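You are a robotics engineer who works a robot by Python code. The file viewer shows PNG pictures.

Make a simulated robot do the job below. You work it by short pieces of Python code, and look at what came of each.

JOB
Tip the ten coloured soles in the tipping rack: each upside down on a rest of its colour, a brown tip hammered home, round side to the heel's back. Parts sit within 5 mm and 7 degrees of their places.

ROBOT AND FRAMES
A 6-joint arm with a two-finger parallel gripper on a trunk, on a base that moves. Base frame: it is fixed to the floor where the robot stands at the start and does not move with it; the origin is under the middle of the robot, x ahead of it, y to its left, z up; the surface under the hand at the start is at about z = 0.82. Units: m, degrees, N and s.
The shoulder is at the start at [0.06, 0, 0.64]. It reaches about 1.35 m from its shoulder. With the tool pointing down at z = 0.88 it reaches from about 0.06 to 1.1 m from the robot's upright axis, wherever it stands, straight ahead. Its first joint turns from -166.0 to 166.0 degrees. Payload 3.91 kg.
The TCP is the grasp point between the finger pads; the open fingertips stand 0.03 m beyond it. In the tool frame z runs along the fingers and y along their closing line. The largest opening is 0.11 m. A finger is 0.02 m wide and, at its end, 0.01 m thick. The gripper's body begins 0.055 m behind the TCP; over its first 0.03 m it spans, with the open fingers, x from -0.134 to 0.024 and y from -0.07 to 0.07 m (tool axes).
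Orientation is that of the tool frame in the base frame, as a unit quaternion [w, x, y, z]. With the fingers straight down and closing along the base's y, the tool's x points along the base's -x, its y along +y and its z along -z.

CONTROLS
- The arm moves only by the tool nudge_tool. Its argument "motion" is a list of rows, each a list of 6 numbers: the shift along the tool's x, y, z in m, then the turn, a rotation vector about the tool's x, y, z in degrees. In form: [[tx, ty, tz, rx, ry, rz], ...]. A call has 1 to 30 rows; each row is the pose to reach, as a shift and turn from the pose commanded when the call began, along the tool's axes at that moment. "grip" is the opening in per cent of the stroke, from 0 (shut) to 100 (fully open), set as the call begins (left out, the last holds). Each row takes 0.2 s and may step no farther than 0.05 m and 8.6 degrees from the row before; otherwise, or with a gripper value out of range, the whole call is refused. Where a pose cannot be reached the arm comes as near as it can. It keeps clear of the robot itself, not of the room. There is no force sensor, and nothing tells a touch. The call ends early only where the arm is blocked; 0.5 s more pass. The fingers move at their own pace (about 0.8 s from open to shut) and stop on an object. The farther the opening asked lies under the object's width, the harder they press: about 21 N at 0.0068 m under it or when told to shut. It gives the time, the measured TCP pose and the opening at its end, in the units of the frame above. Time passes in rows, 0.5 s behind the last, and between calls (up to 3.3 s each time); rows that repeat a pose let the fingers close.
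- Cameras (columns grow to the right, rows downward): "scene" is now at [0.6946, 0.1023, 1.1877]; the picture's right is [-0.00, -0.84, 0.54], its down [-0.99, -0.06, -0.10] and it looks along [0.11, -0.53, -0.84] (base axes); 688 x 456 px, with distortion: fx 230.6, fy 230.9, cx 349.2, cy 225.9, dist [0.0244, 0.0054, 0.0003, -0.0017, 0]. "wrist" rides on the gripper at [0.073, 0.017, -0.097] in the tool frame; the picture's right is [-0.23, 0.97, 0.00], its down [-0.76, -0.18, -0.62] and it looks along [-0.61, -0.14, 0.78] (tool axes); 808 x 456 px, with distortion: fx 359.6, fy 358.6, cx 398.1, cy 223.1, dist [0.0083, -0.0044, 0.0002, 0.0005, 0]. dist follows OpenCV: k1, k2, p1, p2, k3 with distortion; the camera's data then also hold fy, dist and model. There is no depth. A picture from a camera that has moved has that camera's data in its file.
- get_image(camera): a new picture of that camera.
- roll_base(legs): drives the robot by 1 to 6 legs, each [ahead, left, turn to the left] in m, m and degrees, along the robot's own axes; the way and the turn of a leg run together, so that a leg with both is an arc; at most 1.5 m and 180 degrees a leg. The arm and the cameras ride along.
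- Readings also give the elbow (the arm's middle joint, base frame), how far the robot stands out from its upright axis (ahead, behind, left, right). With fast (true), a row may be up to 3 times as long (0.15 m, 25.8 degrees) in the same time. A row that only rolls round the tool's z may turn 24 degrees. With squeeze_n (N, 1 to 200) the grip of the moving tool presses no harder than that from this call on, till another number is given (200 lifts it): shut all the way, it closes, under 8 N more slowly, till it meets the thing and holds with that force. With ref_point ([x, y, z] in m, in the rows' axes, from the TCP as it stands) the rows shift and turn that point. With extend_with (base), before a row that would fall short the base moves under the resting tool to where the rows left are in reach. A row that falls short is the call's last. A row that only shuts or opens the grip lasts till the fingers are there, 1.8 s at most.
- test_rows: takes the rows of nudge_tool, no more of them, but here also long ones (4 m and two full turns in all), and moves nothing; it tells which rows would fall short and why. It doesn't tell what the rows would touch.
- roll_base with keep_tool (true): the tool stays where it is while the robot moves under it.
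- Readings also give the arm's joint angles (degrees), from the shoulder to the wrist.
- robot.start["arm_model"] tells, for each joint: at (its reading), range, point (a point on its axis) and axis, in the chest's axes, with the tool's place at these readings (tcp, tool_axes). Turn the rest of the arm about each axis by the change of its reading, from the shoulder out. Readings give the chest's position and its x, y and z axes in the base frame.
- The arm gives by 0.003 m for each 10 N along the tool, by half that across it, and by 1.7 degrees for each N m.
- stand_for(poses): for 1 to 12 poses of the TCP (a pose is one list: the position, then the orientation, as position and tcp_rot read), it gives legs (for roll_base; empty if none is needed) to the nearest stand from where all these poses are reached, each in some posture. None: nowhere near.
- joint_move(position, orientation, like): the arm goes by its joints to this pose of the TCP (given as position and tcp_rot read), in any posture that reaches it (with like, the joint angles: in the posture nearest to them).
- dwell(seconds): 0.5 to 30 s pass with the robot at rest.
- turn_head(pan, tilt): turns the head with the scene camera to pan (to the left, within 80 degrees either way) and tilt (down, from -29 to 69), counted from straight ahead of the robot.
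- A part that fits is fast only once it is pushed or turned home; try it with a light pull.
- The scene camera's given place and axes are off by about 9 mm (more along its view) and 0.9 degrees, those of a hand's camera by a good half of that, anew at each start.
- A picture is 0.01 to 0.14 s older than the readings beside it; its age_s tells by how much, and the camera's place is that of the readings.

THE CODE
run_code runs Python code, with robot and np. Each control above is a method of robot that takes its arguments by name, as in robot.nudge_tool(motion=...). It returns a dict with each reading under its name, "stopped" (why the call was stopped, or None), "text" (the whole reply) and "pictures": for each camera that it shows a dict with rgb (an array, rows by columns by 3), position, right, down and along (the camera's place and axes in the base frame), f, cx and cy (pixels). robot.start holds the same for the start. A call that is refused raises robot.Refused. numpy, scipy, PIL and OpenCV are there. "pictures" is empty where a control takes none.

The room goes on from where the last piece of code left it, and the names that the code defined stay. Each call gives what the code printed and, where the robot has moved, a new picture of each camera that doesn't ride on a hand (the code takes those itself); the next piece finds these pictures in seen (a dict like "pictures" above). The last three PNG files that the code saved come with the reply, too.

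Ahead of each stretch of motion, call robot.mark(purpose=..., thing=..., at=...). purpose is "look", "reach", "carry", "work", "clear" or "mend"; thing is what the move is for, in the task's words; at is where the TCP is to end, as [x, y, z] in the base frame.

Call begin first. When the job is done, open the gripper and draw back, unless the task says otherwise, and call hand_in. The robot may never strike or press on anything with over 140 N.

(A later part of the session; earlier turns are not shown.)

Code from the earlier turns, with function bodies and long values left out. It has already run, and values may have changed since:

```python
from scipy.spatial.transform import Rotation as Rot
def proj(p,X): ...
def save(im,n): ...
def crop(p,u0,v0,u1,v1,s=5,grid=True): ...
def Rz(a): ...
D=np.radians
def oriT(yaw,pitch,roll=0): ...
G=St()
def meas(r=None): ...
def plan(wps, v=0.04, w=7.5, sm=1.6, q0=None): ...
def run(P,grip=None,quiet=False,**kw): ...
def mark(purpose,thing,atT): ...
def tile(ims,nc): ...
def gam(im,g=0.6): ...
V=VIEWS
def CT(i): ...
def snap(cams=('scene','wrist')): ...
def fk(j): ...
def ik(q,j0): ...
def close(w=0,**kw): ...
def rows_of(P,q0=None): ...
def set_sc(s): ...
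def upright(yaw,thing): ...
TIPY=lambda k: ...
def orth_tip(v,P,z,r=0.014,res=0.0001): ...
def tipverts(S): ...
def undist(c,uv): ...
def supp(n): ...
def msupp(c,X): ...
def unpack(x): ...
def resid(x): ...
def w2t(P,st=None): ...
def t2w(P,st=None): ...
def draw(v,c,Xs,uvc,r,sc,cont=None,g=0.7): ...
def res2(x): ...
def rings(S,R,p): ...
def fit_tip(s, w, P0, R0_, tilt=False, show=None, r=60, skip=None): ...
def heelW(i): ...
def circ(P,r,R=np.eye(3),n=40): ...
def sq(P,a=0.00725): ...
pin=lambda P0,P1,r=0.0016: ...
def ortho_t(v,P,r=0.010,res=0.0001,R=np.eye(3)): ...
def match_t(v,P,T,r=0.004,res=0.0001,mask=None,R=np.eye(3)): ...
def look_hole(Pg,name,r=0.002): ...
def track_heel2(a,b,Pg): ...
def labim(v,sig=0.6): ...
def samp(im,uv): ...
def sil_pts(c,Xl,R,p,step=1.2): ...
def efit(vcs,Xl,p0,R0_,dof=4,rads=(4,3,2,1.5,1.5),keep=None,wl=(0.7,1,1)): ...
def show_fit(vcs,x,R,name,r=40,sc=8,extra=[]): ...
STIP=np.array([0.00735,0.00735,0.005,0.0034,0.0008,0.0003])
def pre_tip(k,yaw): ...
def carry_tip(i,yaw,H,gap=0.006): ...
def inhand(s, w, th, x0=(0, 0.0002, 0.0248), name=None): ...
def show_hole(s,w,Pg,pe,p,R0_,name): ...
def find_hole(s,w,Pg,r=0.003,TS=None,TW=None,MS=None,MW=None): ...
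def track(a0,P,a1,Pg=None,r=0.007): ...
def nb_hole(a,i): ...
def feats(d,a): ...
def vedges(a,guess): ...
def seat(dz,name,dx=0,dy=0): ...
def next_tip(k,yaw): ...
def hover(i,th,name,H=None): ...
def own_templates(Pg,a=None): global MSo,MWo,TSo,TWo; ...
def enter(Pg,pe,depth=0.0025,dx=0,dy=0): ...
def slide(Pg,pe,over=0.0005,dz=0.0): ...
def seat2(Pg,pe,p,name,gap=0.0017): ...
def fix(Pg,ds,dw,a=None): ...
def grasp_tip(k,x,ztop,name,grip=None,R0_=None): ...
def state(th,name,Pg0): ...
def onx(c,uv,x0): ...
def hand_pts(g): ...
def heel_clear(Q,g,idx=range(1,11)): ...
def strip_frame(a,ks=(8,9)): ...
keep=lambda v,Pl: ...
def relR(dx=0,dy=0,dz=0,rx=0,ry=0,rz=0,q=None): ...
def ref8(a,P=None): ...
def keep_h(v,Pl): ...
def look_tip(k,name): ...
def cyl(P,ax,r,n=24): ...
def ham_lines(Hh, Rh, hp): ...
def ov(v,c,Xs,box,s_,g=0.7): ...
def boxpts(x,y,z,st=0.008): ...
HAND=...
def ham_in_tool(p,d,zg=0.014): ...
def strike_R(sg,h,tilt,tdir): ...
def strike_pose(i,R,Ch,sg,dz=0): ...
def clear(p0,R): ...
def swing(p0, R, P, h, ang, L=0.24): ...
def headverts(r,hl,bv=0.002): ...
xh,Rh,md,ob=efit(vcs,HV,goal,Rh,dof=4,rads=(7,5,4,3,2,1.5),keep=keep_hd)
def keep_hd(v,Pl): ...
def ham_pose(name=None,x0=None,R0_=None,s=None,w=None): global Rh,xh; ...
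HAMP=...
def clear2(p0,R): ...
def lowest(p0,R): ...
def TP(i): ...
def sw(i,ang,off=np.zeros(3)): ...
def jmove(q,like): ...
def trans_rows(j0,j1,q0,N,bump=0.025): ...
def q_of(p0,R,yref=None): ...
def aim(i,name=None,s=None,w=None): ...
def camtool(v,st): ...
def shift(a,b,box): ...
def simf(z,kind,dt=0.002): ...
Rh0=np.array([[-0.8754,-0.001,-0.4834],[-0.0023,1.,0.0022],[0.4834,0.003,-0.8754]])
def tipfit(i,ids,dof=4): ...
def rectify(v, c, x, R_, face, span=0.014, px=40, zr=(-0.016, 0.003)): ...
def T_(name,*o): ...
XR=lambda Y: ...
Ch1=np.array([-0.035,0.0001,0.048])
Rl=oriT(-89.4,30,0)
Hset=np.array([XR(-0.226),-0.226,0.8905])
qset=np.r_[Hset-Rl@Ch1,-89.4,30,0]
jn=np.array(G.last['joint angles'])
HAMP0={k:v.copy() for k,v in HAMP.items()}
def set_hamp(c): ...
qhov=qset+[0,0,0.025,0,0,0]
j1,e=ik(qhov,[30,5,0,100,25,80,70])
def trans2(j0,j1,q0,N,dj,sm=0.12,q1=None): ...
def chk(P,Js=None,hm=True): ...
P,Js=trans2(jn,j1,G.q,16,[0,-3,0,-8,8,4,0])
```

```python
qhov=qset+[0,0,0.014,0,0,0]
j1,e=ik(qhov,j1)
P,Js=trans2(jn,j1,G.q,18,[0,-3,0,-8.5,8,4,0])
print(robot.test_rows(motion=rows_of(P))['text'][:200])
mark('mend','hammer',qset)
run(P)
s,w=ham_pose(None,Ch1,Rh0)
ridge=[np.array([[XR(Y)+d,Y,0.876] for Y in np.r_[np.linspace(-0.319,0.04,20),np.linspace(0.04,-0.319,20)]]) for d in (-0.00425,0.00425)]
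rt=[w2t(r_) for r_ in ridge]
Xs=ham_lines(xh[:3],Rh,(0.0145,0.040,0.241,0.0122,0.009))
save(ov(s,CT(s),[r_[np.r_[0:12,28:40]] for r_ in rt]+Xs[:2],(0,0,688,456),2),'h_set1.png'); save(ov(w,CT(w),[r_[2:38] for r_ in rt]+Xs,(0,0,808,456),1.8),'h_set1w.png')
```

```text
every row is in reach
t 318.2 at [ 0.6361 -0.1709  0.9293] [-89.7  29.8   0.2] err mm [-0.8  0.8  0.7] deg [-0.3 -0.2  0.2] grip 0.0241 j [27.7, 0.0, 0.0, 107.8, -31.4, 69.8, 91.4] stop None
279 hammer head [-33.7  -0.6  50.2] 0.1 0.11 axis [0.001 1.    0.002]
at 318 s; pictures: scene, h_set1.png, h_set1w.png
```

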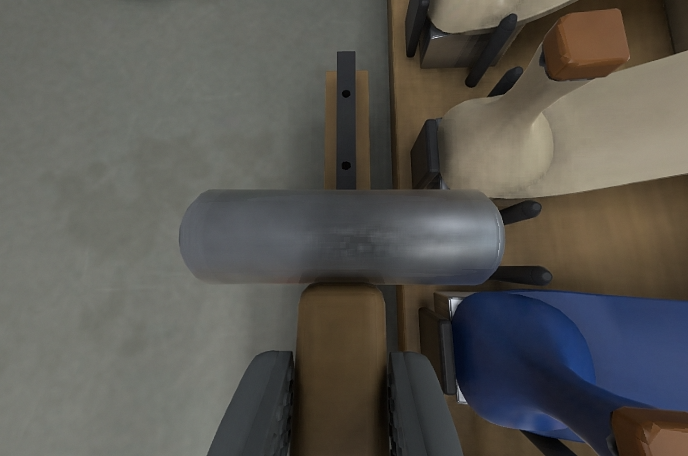

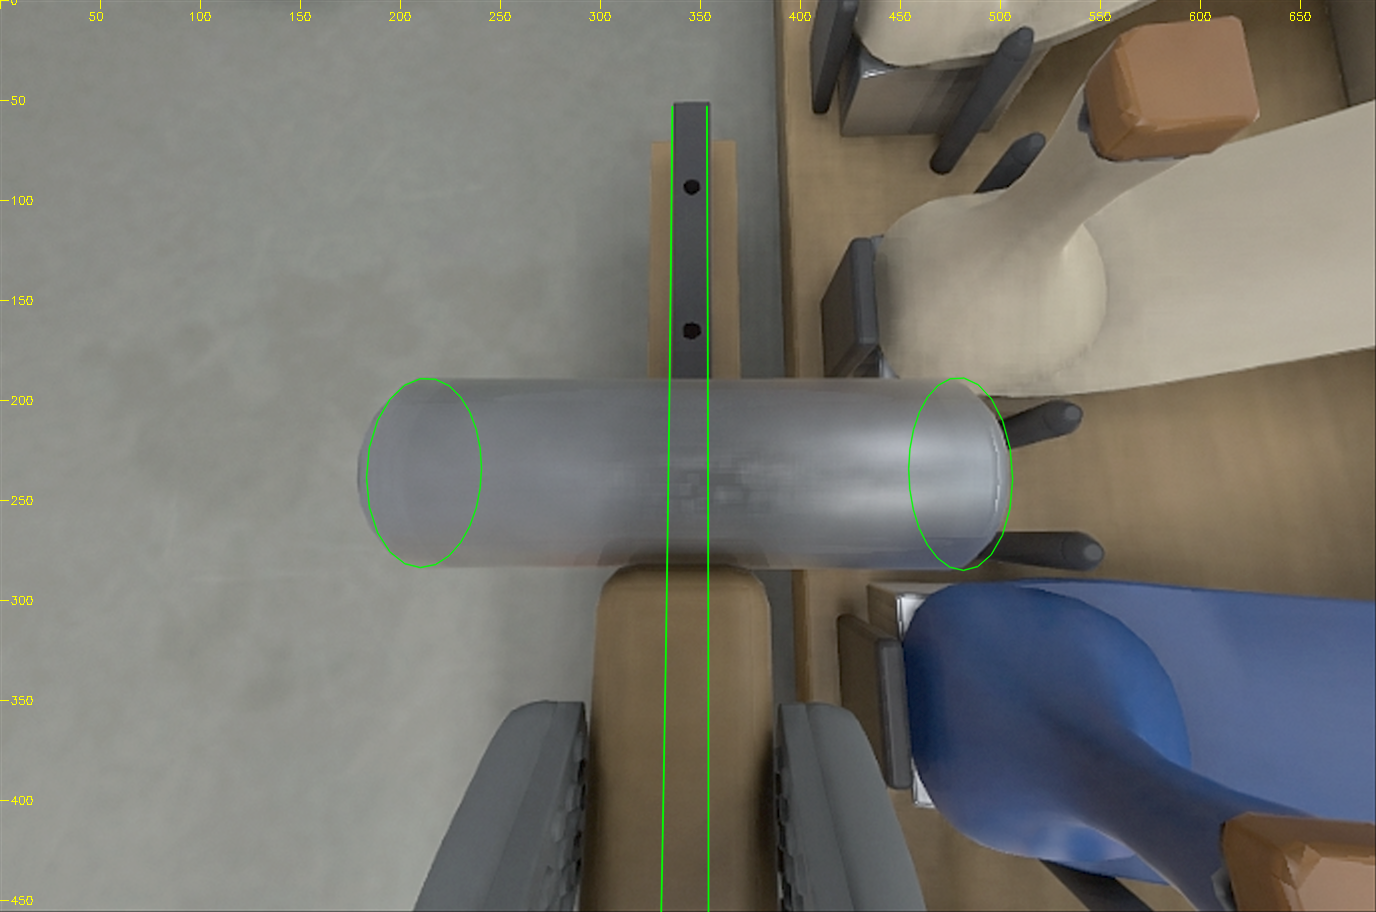

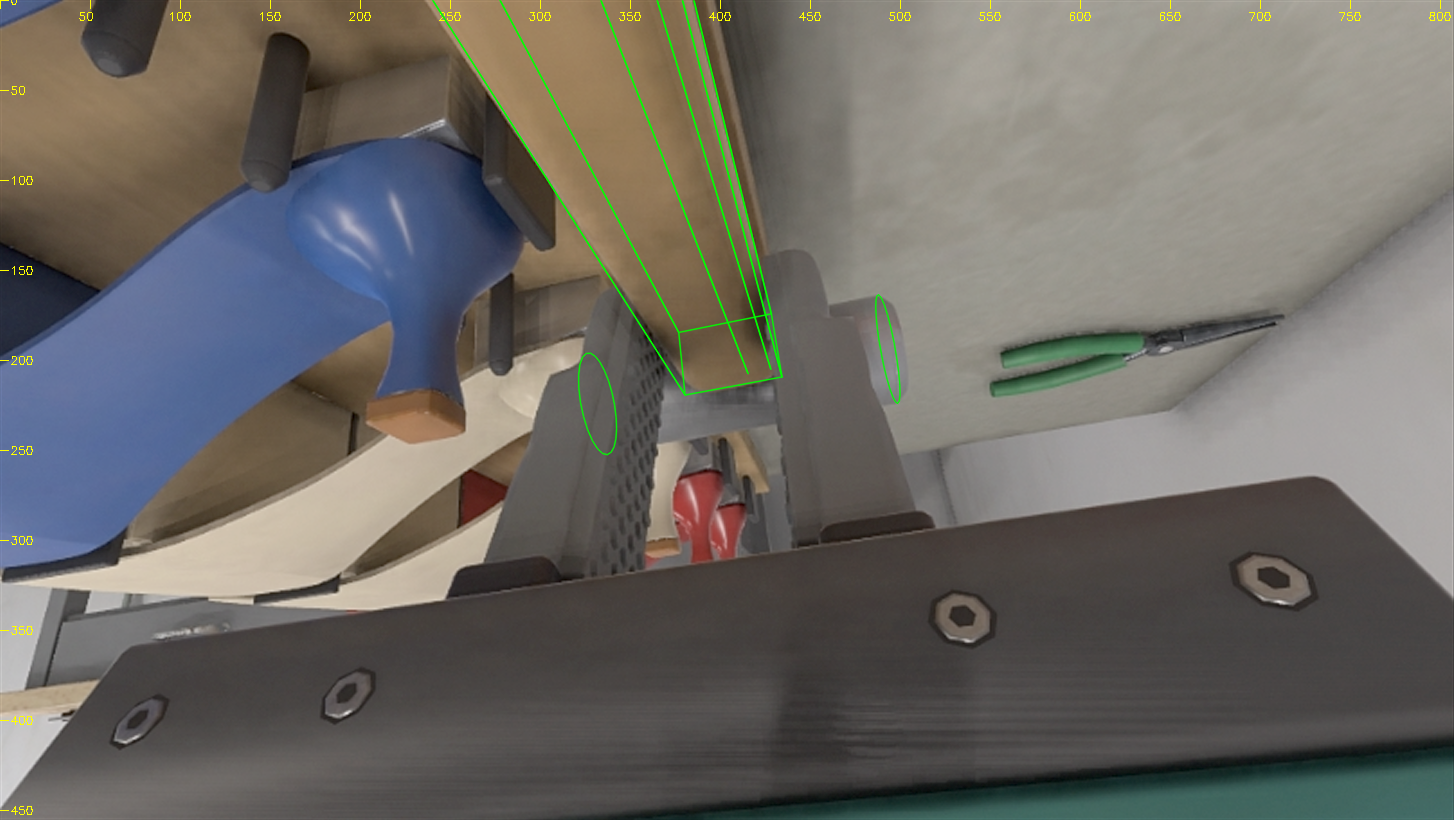

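```python
s,w=ham_pose(None,np.array([-0.033,0,0.0533]),Rh0)
hz=t2w(xh[:3]); print(hz)
dz=0.8905-hz[2]-0.0008; print(dz)
assert -0.016<dz<-0.004
q=G.q+[-0.0005,0,dz,0.2,0,0]
mark('mend','hammer',q)
run(plan([q],v=0.008))
s,w=ham_pose(None,xh[:3],Rh0)
rt=[w2t(r_) for r_ in ridge]
Xs=ham_lines(xh[:3],Rh,(0.0145,0.040,0.241,0.0122,0.009)); print(t2w(xh[:3]))
save(ov(s,CT(s),[r_[np.r_[0:12,28:40]] for r_ in rt]+Xs[:2],(0,0,688,456),2),'h_set2.png'); save(ov(w,CT(w),[r_[2:38] for r_ in rt]+Xs,(0,0,808,456),1.8),'h_set2w.png')
```

```text
281 hammer head [-33.3   0.4  51.2] -0.1 0.31 axis [-0.002  1.     0.004]
[ 0.6369 -0.2253  0.9014]
-0.011703735371904478
t 320.1 at [ 0.6365 -0.1703  0.918 ] [-89.1  30.   -0.1] err mm [0.2 1.3 1.1] deg [ 0.1 -0.  -0.1] grip 0.0241 j [27.7, 0.2, 0.0, 108.8, -31.9, 68.6, 91.7] stop None
283 hammer head [-33.3   0.3  51.2] -0.1 0.32 axis [-0.002  1.     0.004]
[ 0.6376 -0.2248  0.8903]
at 320 s; pictures: scene, h_set2.png, h_set2w.png
```

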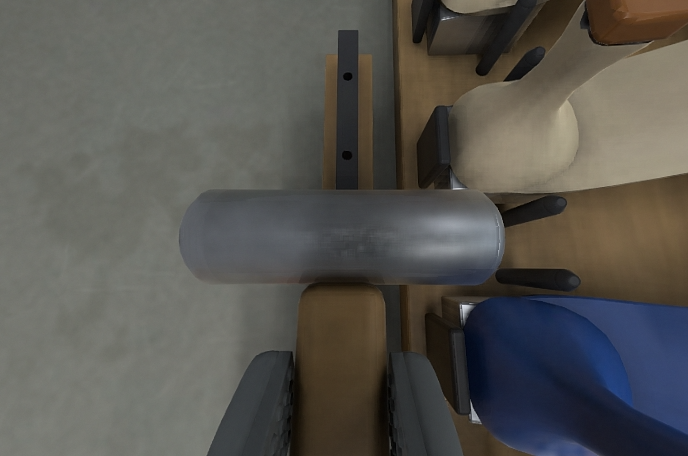

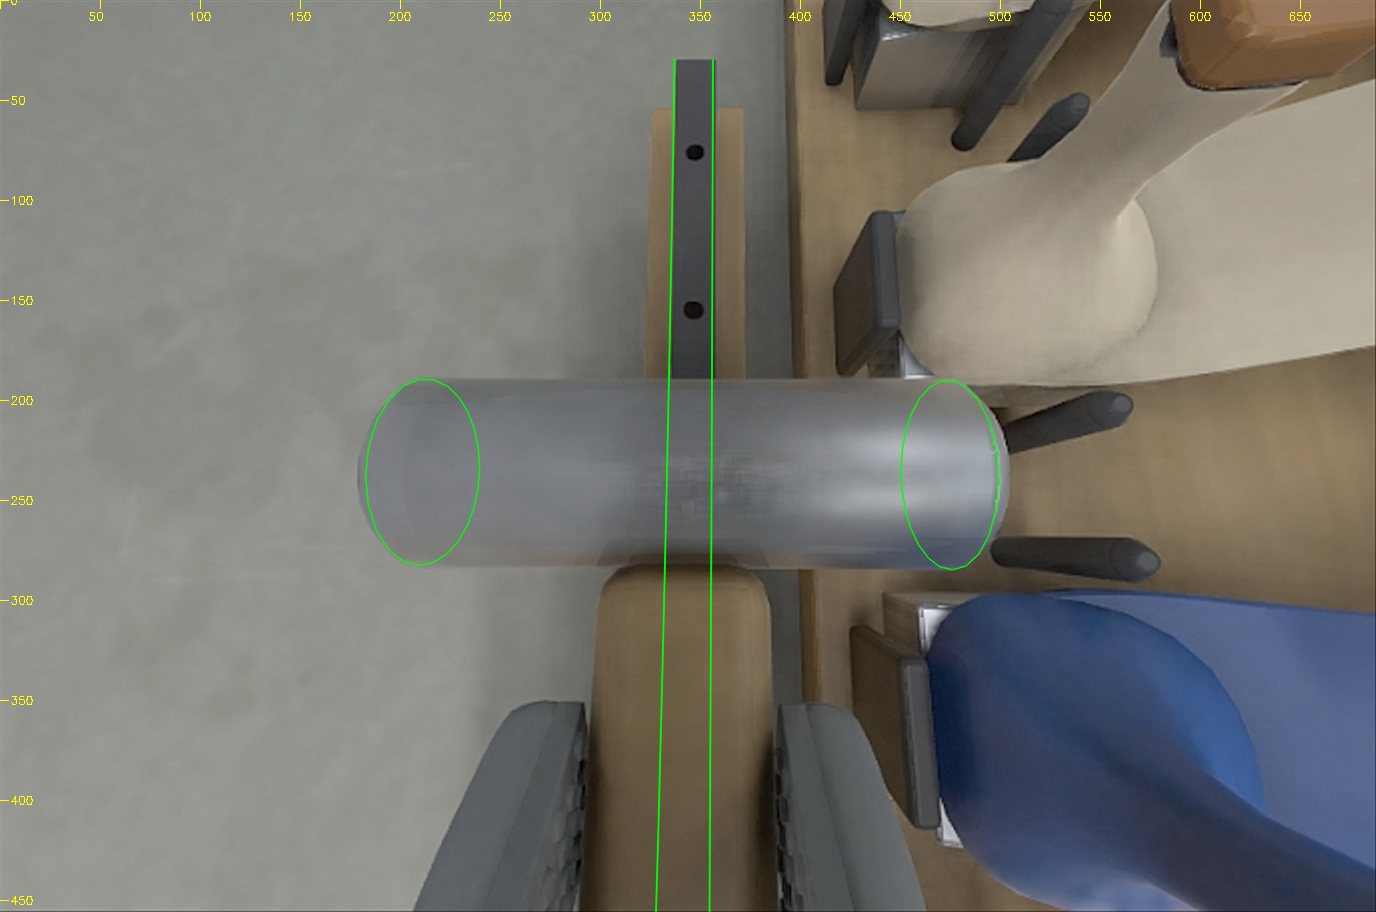

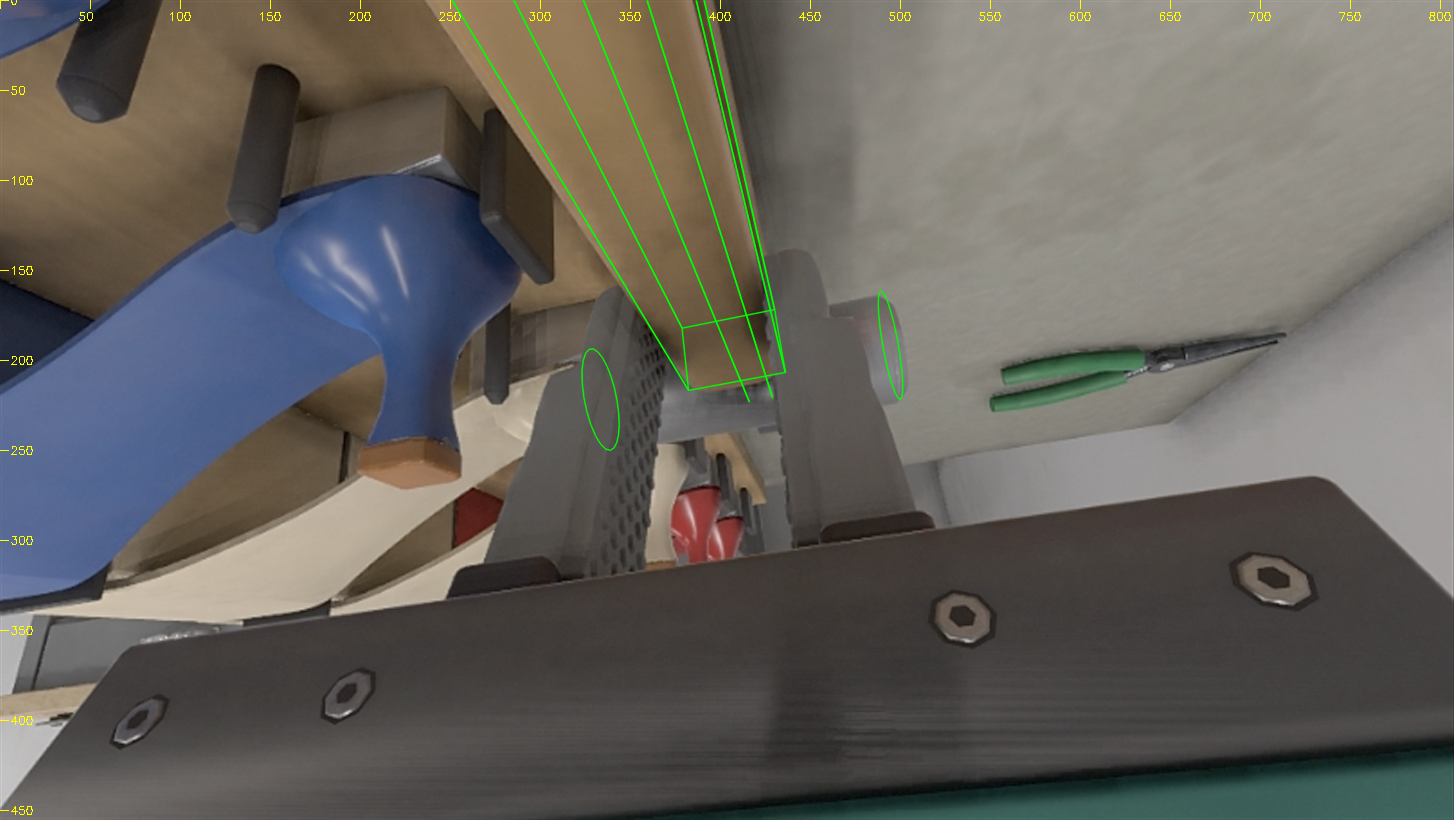

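```python
def Rang(a): 
    c_,s_=np.cos(D(a)),np.sin(D(a)); return np.array([[-c_,0,-s_],[0,1,0],[s_,0,-c_]])
def hverts(x0=-0.02,x1=-0.16,hw=0.0121,ht=0.009,r=0.003):
    p=[(sy*(hw-r+r*np.cos(t)),sz*(ht-r+r*np.sin(t))) for sy in (1,-1) for sz in (1,-1) for t in np.linspace(0,np.pi/2,4)]
    return np.array([(x,y,z) for x in (x0,x1) for y,z in p])
def edge_row(v,row,u0,u1):
    L_=labim(v)[row-1:row+2,u0:u1].mean(0); g=np.linalg.norm(L_[2:]-L_[:-2],axis=1); j=np.argmax(g); return u0+1+j
def hleft(c,Hh,a,row):
    Rr=Rang(a); out=[]
    for y,z in hverts()[:16,1:]:
        X_=np.c_[np.linspace(-0.02,-0.125,40),np.full(40,y),np.full(40,z)]@Rr.T+Hh; uv=proj(c,X_); out.append(np.interp(row,uv[::-1,1],uv[::-1,0]))
    return min(out),max(out)
for vid,Hh_ in [(270,[-0.0347,0.0001,0.0426]),(278,[-0.035,0.0002,0.0483]),(284,[-0.0333,0.0002,0.0512])]:
    print(vid,[np.round(hleft(CT(vid),np.array(Hh_),a,5),1).tolist() for a in (28.9,31,33,35)])
save(tile([gam(crop(V[i],210,0,420,60,4),0.7) for i in (270,278,284)],1),'h_ang.png')
```

```text
270 [[234.9, 386.2], [220.1, 384.9], [208.8, 383.4], [208.6, 381.6]]
278 [[249.1, 388.1], [236.6, 387.0], [225.0, 385.7], [225.1, 384.2]]
284 [[257.3, 389.1], [246.4, 388.0], [233.7, 386.9], [226.5, 385.6]]
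at 320 s; pictures: h_ang.png
```

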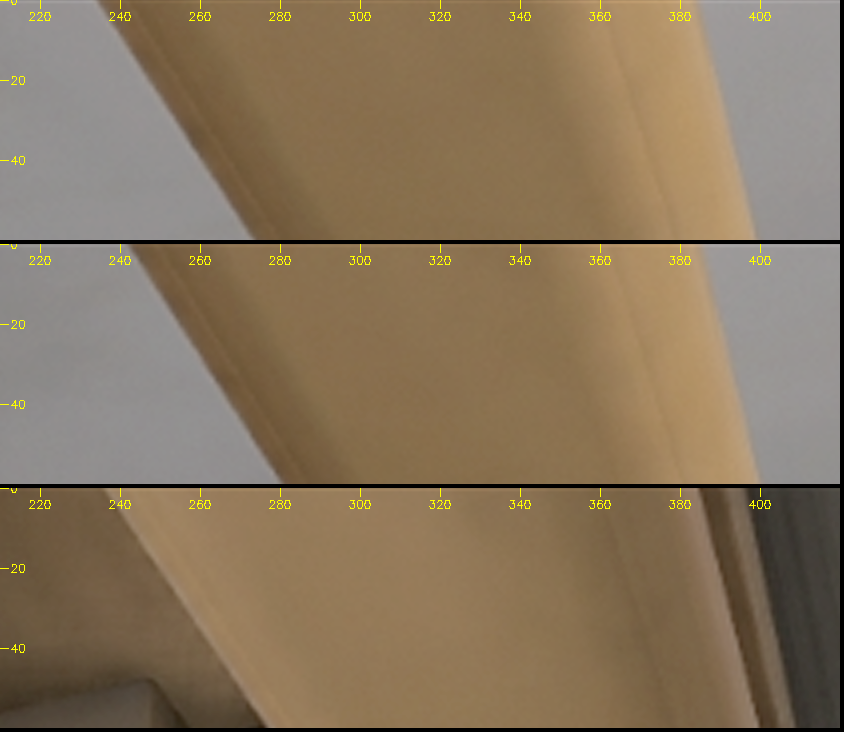

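```python
Ch2=np.array([-0.0333,0.0002,0.0512])
Hc_=G.q[:3]+oriT(*G.q[3:])@Ch2+[-0.0012,0,-0.0005]
q=np.r_[Hc_-oriT(-89.4,33.4,0)@Ch2,-89.4,33.4,0]; print(q)
mark('mend','hammer',q)
run(plan([q],v=0.004,w=2.0,sm=1.0))
s,w=ham_pose(None,Ch2,Rang(32))
rt=[w2t(r_) for r_ in ridge]
Xs=ham_lines(xh[:3],Rh,(0.0145,0.040,0.241,0.0122,0.009)); print(t2w(xh[:3]))
save(ov(s,CT(s),[r_[np.r_[0:12,28:40]] for r_ in rt]+Xs[:2],(200,0,500,300),3),'h_set3.png'); save(ov(w,CT(w),[r_[2:38] for r_ in rt],(150,0,550,260),3),'h_set3w.png')
```

```text
[  0.6353  -0.1701   0.9131 -89.4     33.4      0.    ]
t 321.5 at [ 0.6355 -0.1709  0.9139] [-89.4  33.4  -0.3] err mm [ 0.1 -0.8  0.8] deg [ 0.  -0.  -0.3] grip 0.0241 j [26.6, 0.3, 0.0, 109.8, -35.7, 68.8, 94.8] stop None
285 hammer head [-33.3   0.3  51.2] -0.1 0.32 axis [-0.002  1.     0.001]
[ 0.6361 -0.2269  0.8894]
at 321 s; pictures: scene, h_set3.png, h_set3w.png
```

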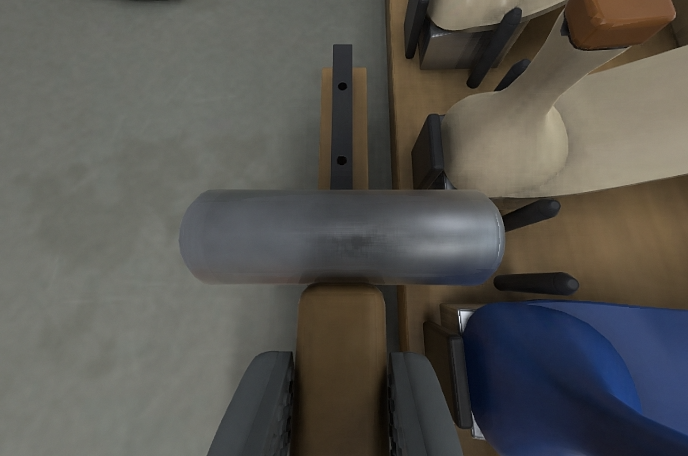

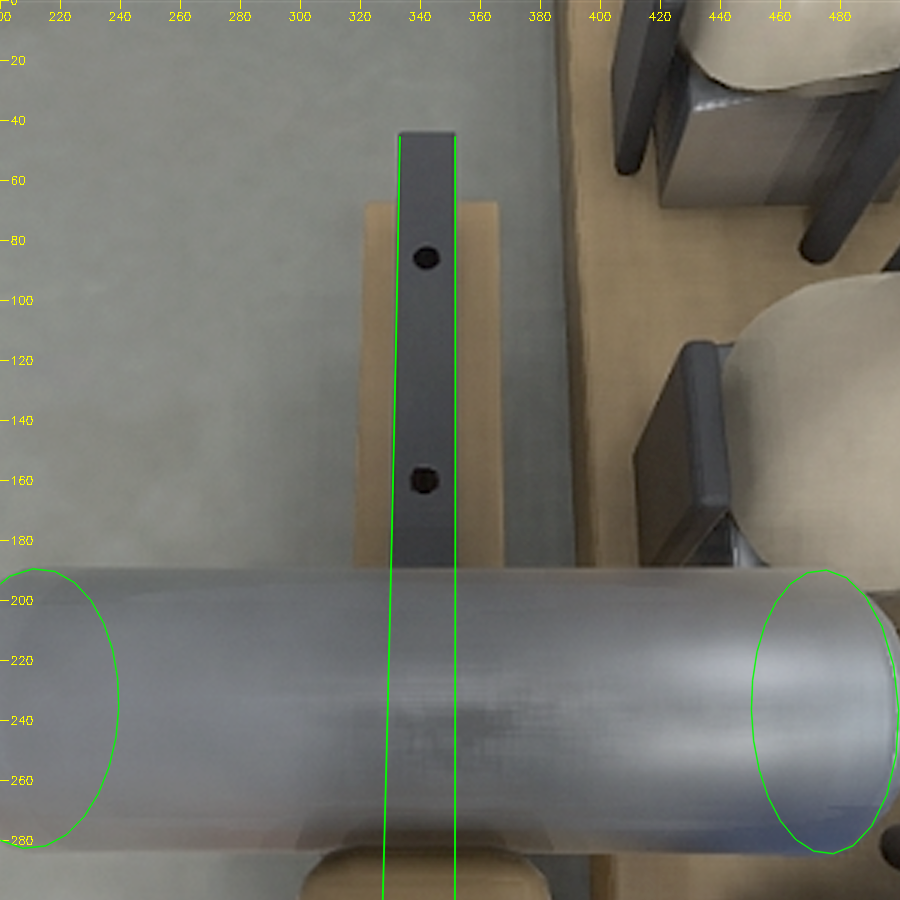

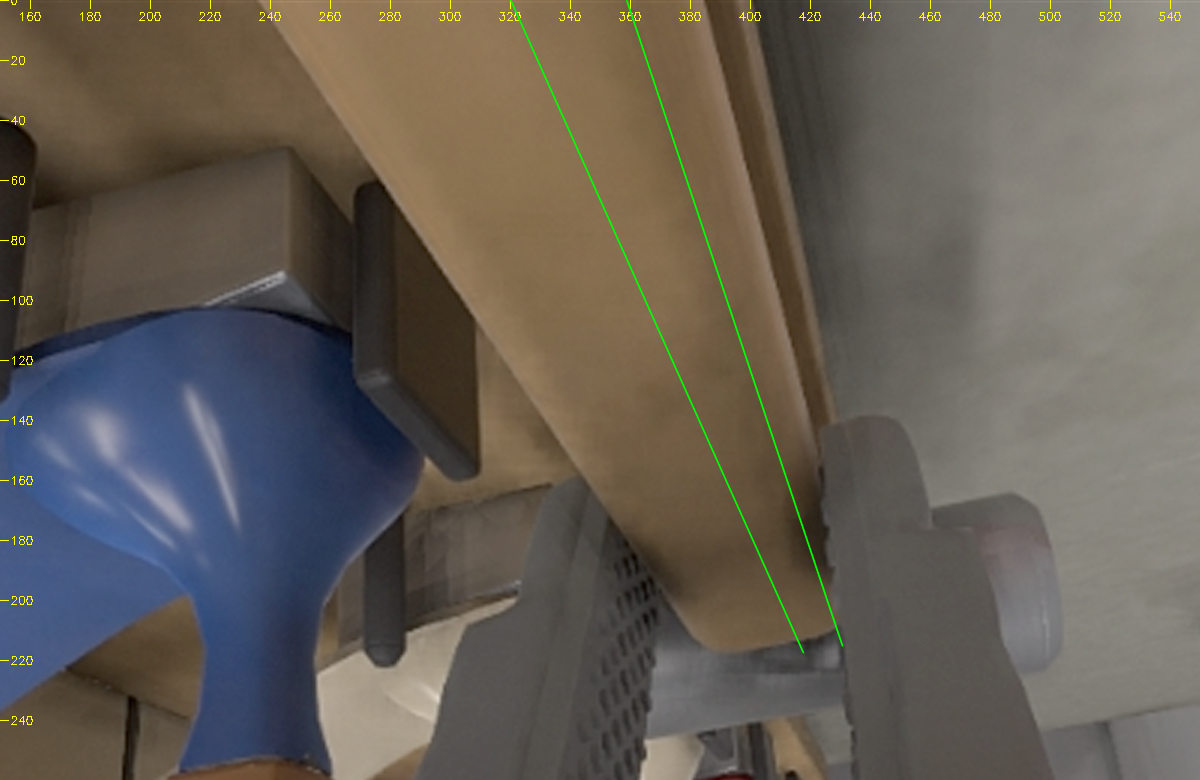

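```python
q=G.q+[0.0006,0,-0.002,0,0,0]
run([q])
s0_,w0_=ham_pose(None,Ch2,Rang(32))
run([G.q],grip=0.033)
s,w=ham_pose(None,Ch2,Rang(32))
print(t2w(xh[:3]))
save(tile([gam(s0_['rgb'],0.7),gam(s['rgb'],0.7),gam(w0_['rgb'],0.7),gam(w['rgb'],0.7)],2),'h_set4.png')
```

```text
t 321.7 at [ 0.6357 -0.1705  0.9139] [-89.4  33.4  -0.3] err mm [-0.3 -0.4  2.8] deg [ 0.  -0.  -0.3] grip 0.0241 j [26.6, 0.3, 0.0, 109.8, -35.8, 68.9, 94.9] stop None
287 hammer head [-33.3   0.3  51.2] -0.1 0.31 axis [-0.002  1.     0.001]
t 322.3 at [ 0.6341 -0.1698  0.9121] [-89.4  33.5  -0.3] err mm [-1.8  0.3  1. ] deg [ 0.   0.1 -0.3] grip 0.0328 j [26.6, 0.4, 0.0, 110.0, -35.9, 68.6, 95.1] stop None
289 hammer head [-34.2   0.   48.9] -0.2 0.31 axis [-0.003  1.     0.002]
[ 0.6345 -0.2253  0.8902]
at 322 s; pictures: scene, h_set4.png
```

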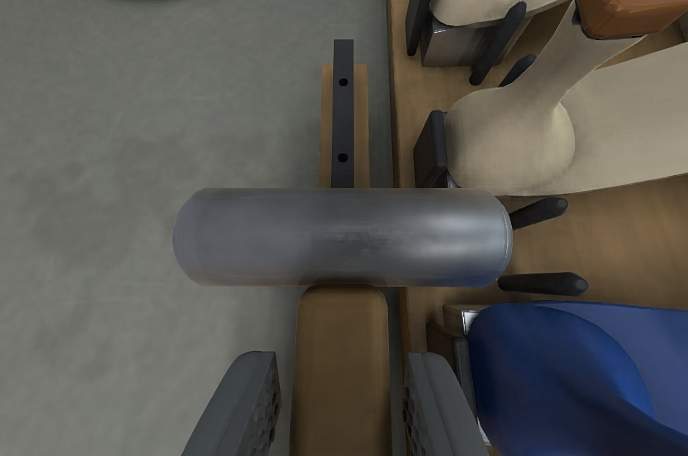

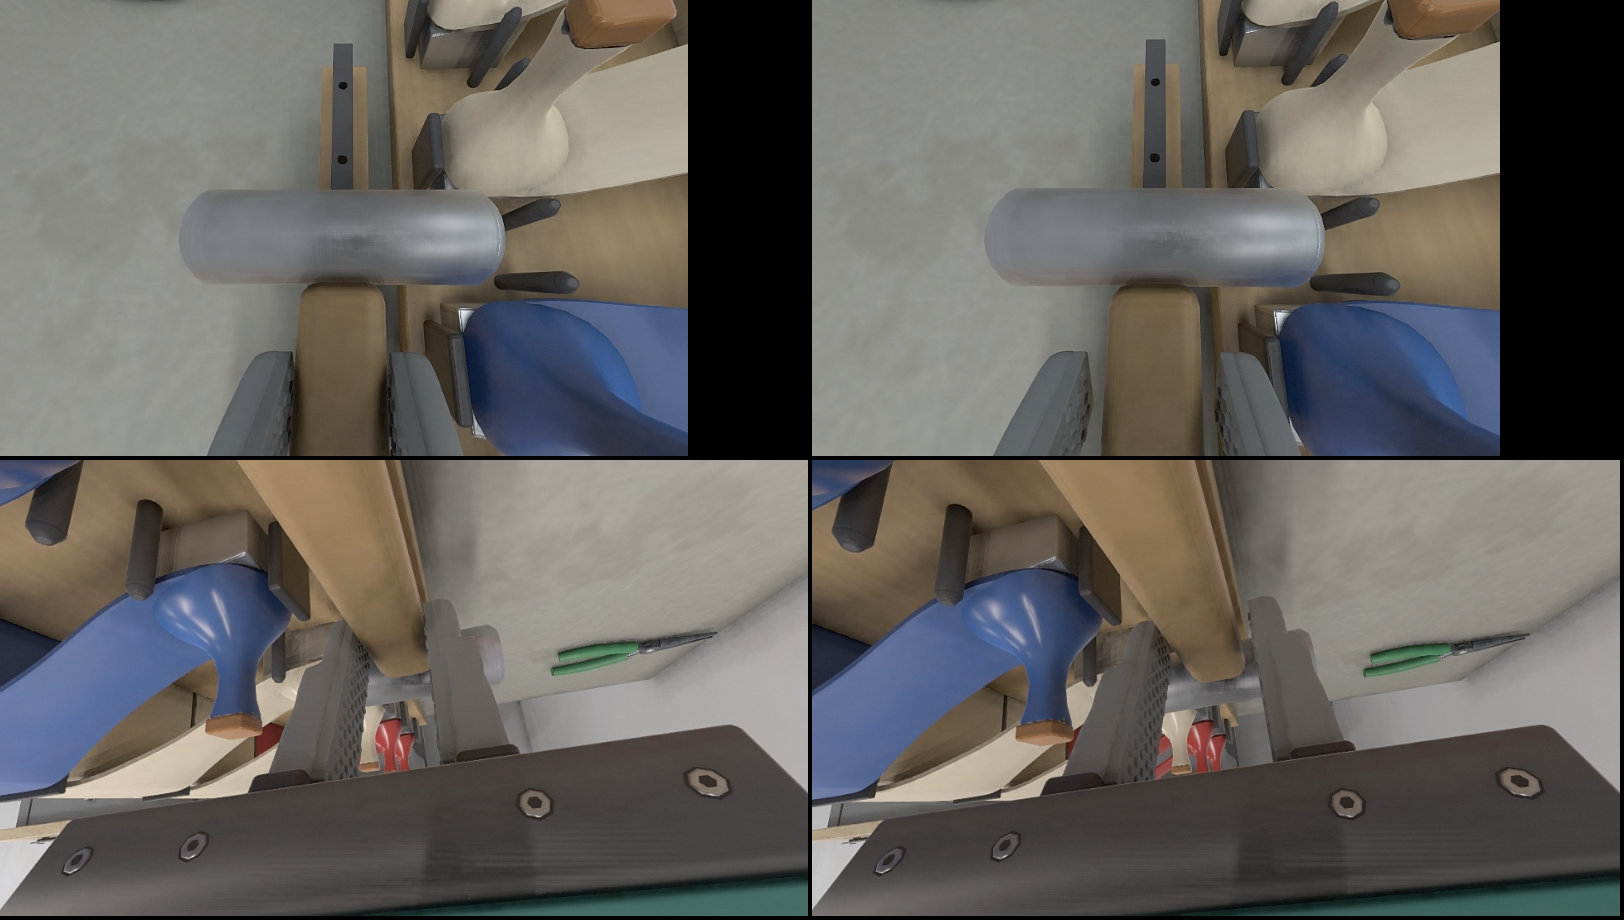

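```python
HAM1=(t2w(xh[:3]),meas()[1]@Rh); qrel=G.q.copy(); Ch_rel=xh[:3].copy()
qh=np.array([0.5772,-0.5485,0.961,-89.4,0,0])
wps=[G.q+[0,0.012,0.055,0,0,0],[0.615,-0.30,0.985,-89.4,18,0],[0.58,-0.51,0.975,-89.4,2,0],qh]
P=plan(wps,v=0.042); print(len(P)); chk(P,hm=False)
mark('reach','tip 10, to try it with a light pull',qh+[0,0,-0.0145,0,0,0])
run(P)
s,w,x,pw=aim(10,'h_p10.png')
save(tile([gam(s['rgb'],0.7),gam(w['rgb'],0.7)],1),'h_p10b.png')
```

```text
13
[  0.636  -0.168   0.923 -89.4    33.4     0.   ] fing 17 step 12 0.0 
[  0.635  -0.166   0.953 -89.4    32.901   0.   ] fing 27 step 30 0.5 
[  0.631  -0.188   0.97  -89.4    30.122   0.   ] fing 30 step 29 2.8 
[  0.626  -0.228   0.975 -89.4    25.859   0.   ] fing 39 step 40 4.3 
[  0.62   -0.267   0.981 -89.4    21.581   0.   ] fing 30 step 40 4.3 
[  0.614  -0.306   0.984 -89.4    17.692   0.   ] fing 41 step 40 3.9 
[  0.607  -0.346   0.983 -89.4    14.493   0.   ] fing 33 step 40 3.2 
[  0.601  -0.386   0.981 -89.4    11.476   0.   ] fing 30 step 40 3.0 
[  0.594  -0.425   0.979 -89.4     8.46    0.   ] fing 32 step 40 3.0 
[  0.588  -0.465   0.977 -89.4     5.444   0.   ] fing 26 step 40 3.0 
[  0.582  -0.504   0.973 -89.4     2.591   0.   ] fing 33 step 40 2.9 
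[  0.578  -0.537   0.965 -89.4     0.604   0.   ] fing 15 step 34 2.0 
[  0.577  -0.549   0.961 -89.4     0.      0.   ] fing 10 step 12 0.6 
t 325.4 at [ 0.5759 -0.5468  0.9625] [-89.4  -0.4   0. ] err mm [-1.3  1.7  1.5] deg [ 0.  -0.4  0. ] grip 0.0328 j [66.7, 16.8, 0.0, 80.4, 0.3, 82.8, 41.6] stop None
291 tip 10 tool [-1.5  1.6 42. ] world-TP [ 0.4 -0.7  0. ] yaw -0.2 md 0.19
at 325 s; pictures: scene, h_p10.png, h_p10b.png
```

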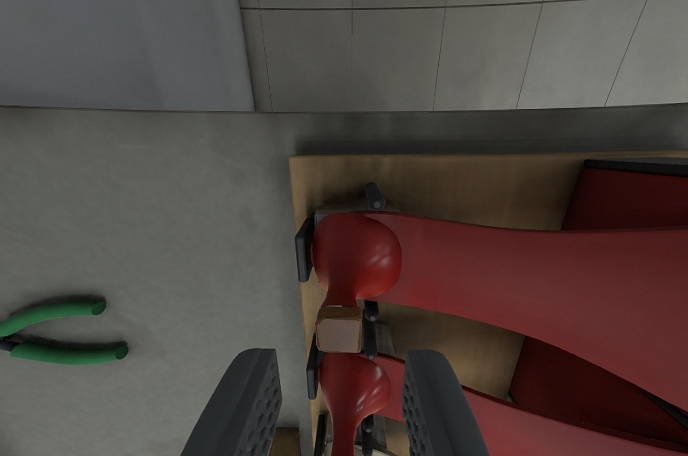

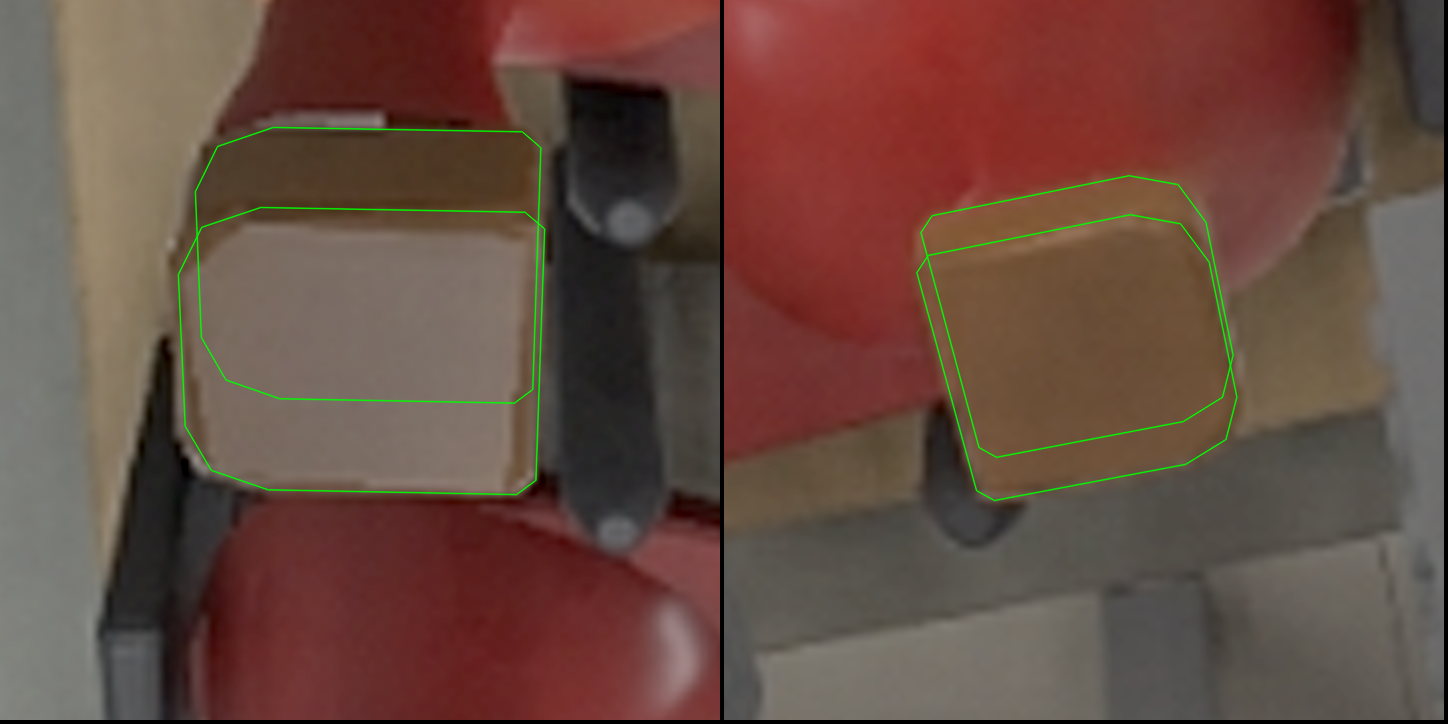

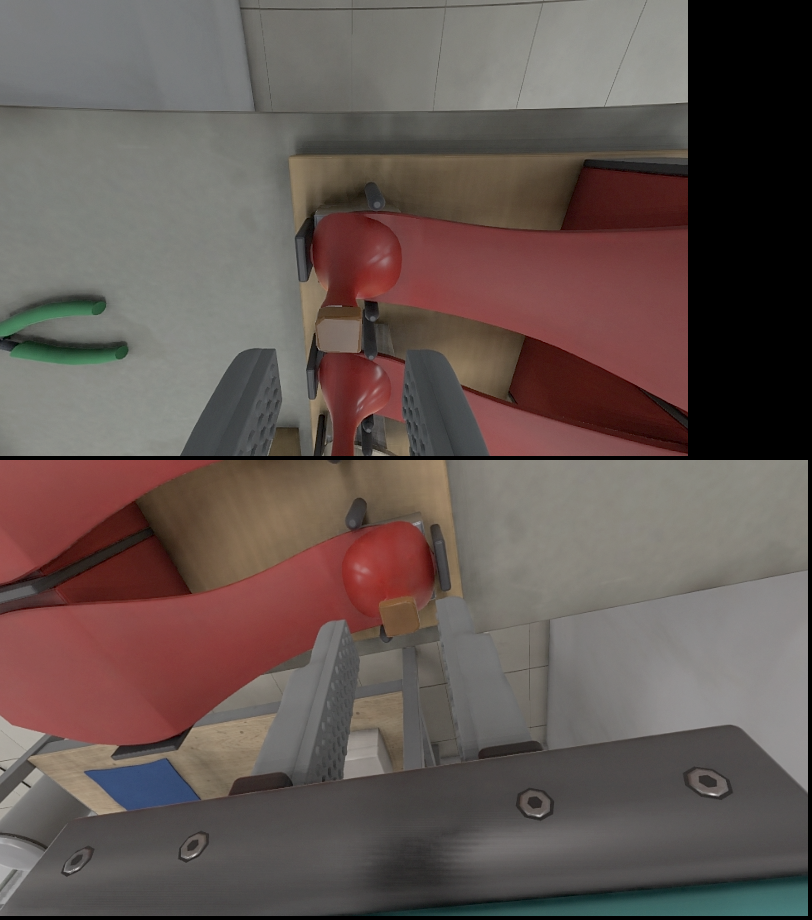

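```python
tp,tR=meas(); d=tR@(x[:3]-np.array([0,0.00015,0.0262]))
q=G.q+np.r_[d,-0.6,0,0]
run(plan([q],v=0.012),grip=0.024)
s,w,x,pw=aim(10,'h_p11.png')
```

```text
t 326.4 at [ 0.5761 -0.5485  0.9459] [-89.8  -0.4   0. ] err mm [-2.6  1.3  0.7] deg [ 0.2 -0.4  0. ] grip 0.0238 j [66.6, 17.2, 0.0, 81.7, 0.2, 81.2, 42.1] stop None
293 tip 10 tool [ 0.6 -0.7 24.1] world-TP [-1.7 -0.5  1.3] yaw 2.7 md 0.26
at 326 s; pictures: scene, h_p11.png
```

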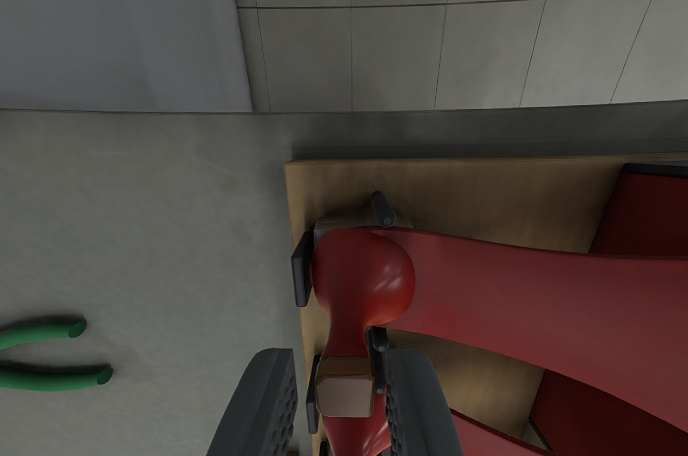

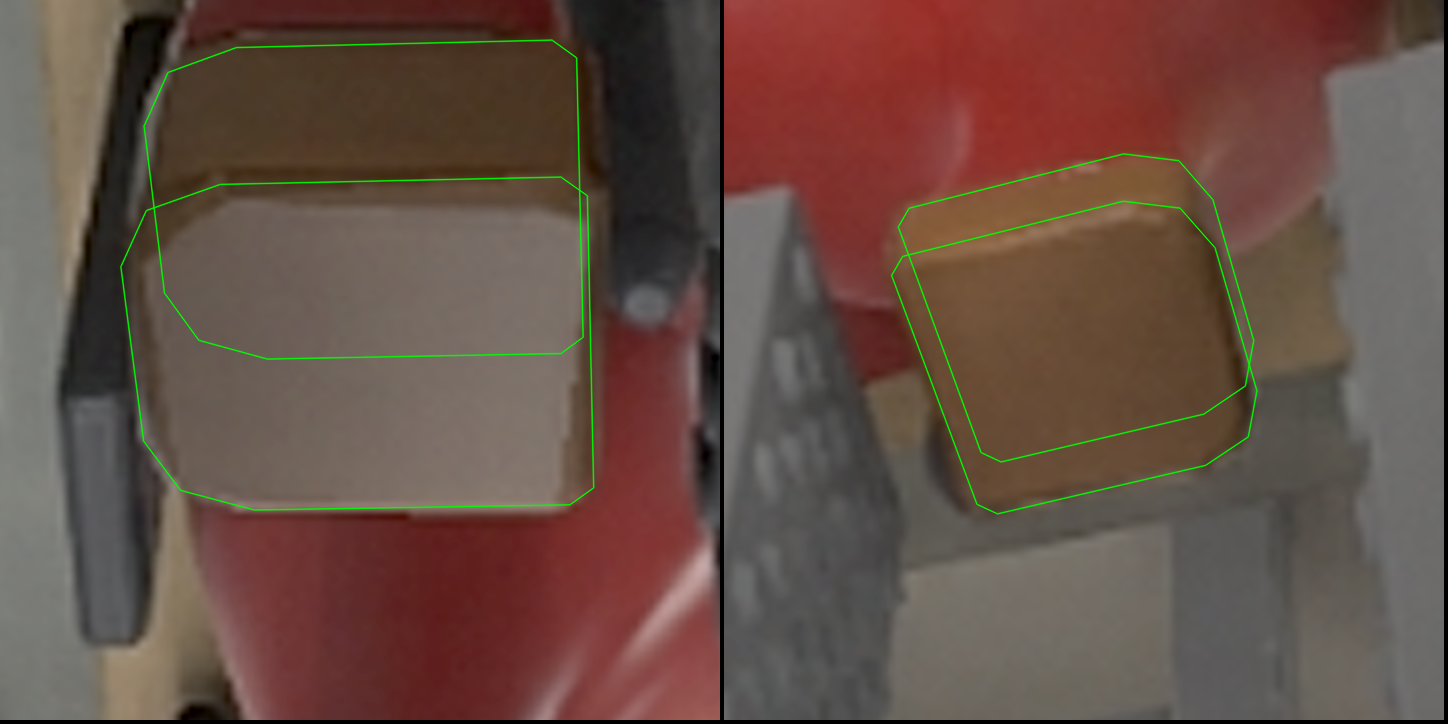

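```python
def tipin(p0,name=None,s=None,w=None,yaw0=0):
    if s is None: s,w=snap(); set_sc(s)
    vcs=[(s,CT(s)),(w,CT(w))]; tp,tR=meas(); best=None
    for dy in (-0.001,0,0.001):
        x,R_,md,ob=efit(vcs,tipverts(STIP),np.array(p0)+[0,dy,0],tR.T@Rz(D(yaw0)),dof=4,rads=(4,3,2,1.5))
        sc_=sum((o[4]**2).sum() for o in ob)
        if best is None or sc_>best[0]: best=(sc_,x,R_,md)
    _,x,R_,md=best; print(s['id'],'tip tool',np.round(x[:3]*1e3,2),'yaw',round(x[3]+yaw0,1),'md',round(md,2))
    if name: show_fit(vcs,x,R_,name,r=45,sc=8)
    return s,w,x
s,w,x=tipin([0.0005,-0.0013,0.0243],None,s,w)
tp,tR=meas(); d=tR@(x[:3]-np.array([x[0],0.0001,0.026]))
q=G.q+np.r_[d,0,0,0]
run([q,q])
s,w,x=tipin([x[0],0,0.026],'h_p12.png')
```

```text
293 tip tool [ 0.58 -0.67 24.1 ] yaw 2.7 md 0.26
t 326.9 at [ 0.5752 -0.5491  0.9475] [-89.8  -0.2  -0.1] err mm [-2.7  0.7  0.4] deg [ 0.2 -0.2 -0.1] grip 0.0238 j [66.7, 17.2, 0.0, 81.5, 0.2, 81.4, 42.1] stop None
295 tip tool [ 1.07  0.33 26.74] yaw 1.5 md 0.33
at 327 s; pictures: scene, h_p12.png
```

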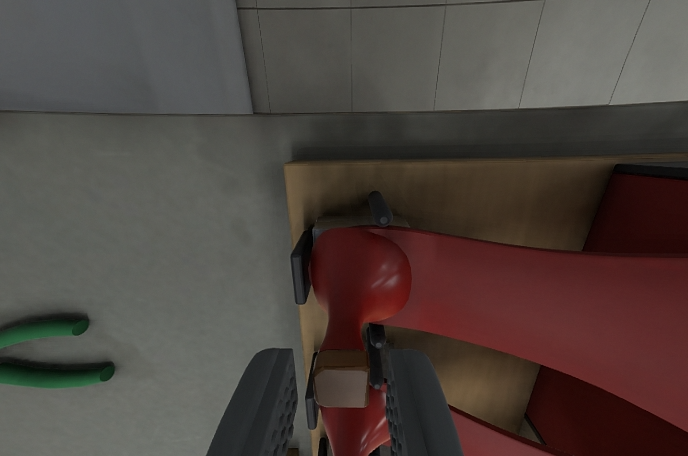

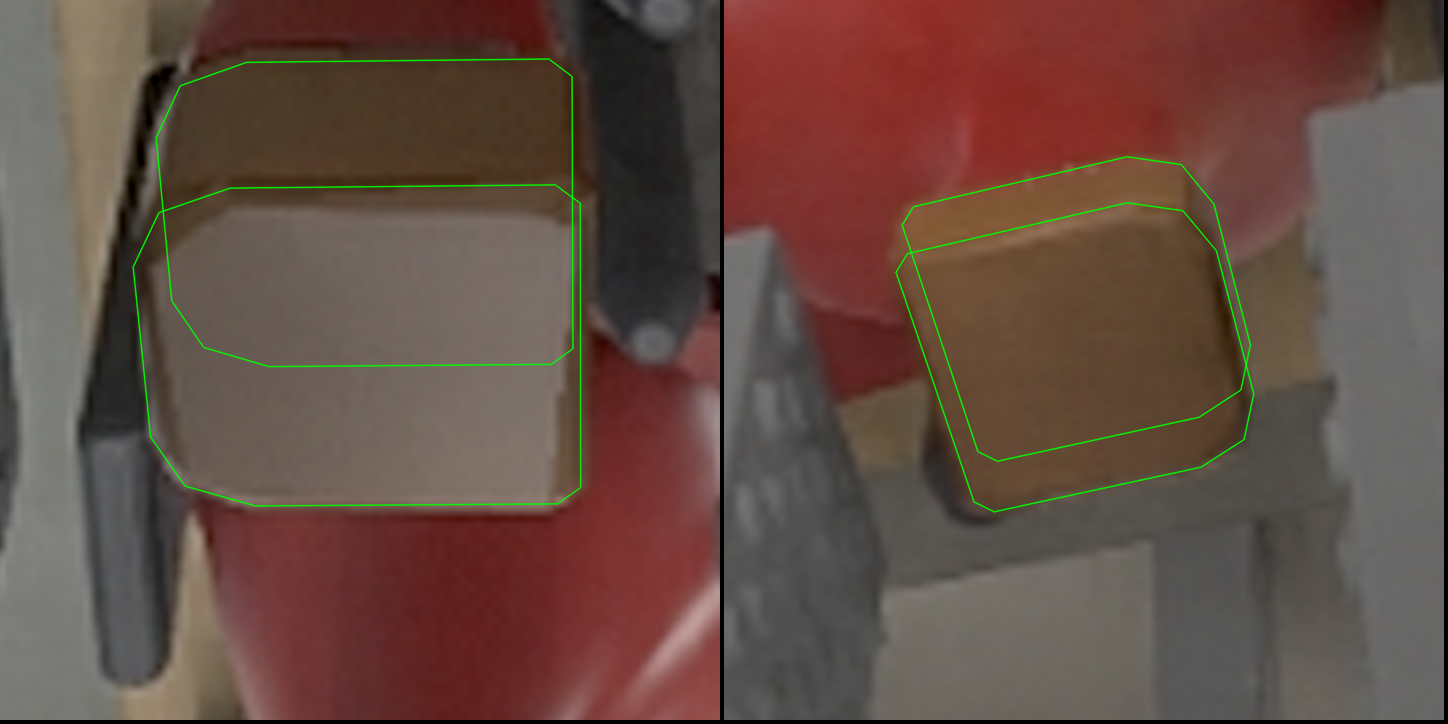

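```python
mark('work','tip 10, light pull',G.q+[0,0,0.004,0,0,0])
close()
sA,wA=snap(); set_sc(sA); qgrip=G.q.copy()
q=G.q+[0,0,0.004,0,0,0]
run([G.q+[0,0,0.002,0,0,0],q,q])
sB,wB=snap(); set_sc(sB)
save(tile([gam(crop(v,270,200,430,440,3.5),0.6) for v in (sA,sB)],2),'h_pull1.png')
save(tile([gam(crop(v,300,30,500,230,4),0.6) for v in (wA,wB)],2),'h_pull1w.png')
```

```text
t 327.5 at [ 0.5773 -0.5493  0.9453] [-89.8  -0.5  -0.2] err mm [-0.6  0.6 -1.8] deg [ 0.2 -0.5 -0.2] grip 0.0139 j [66.7, 17.2, 0.0, 81.5, 0.2, 81.5, 42.1] stop None
t 328.3 at [ 0.5767 -0.5497  0.9498] [-89.8  -0.5  -0.1] err mm [-1.2  0.1 -1.3] deg [ 0.2 -0.5 -0.1] grip 0.0139 j [66.7, 17.2, 0.0, 81.1, 0.2, 81.9, 42.0] stop None
at 328 s; pictures: scene, h_pull1.png, h_pull1w.png
```

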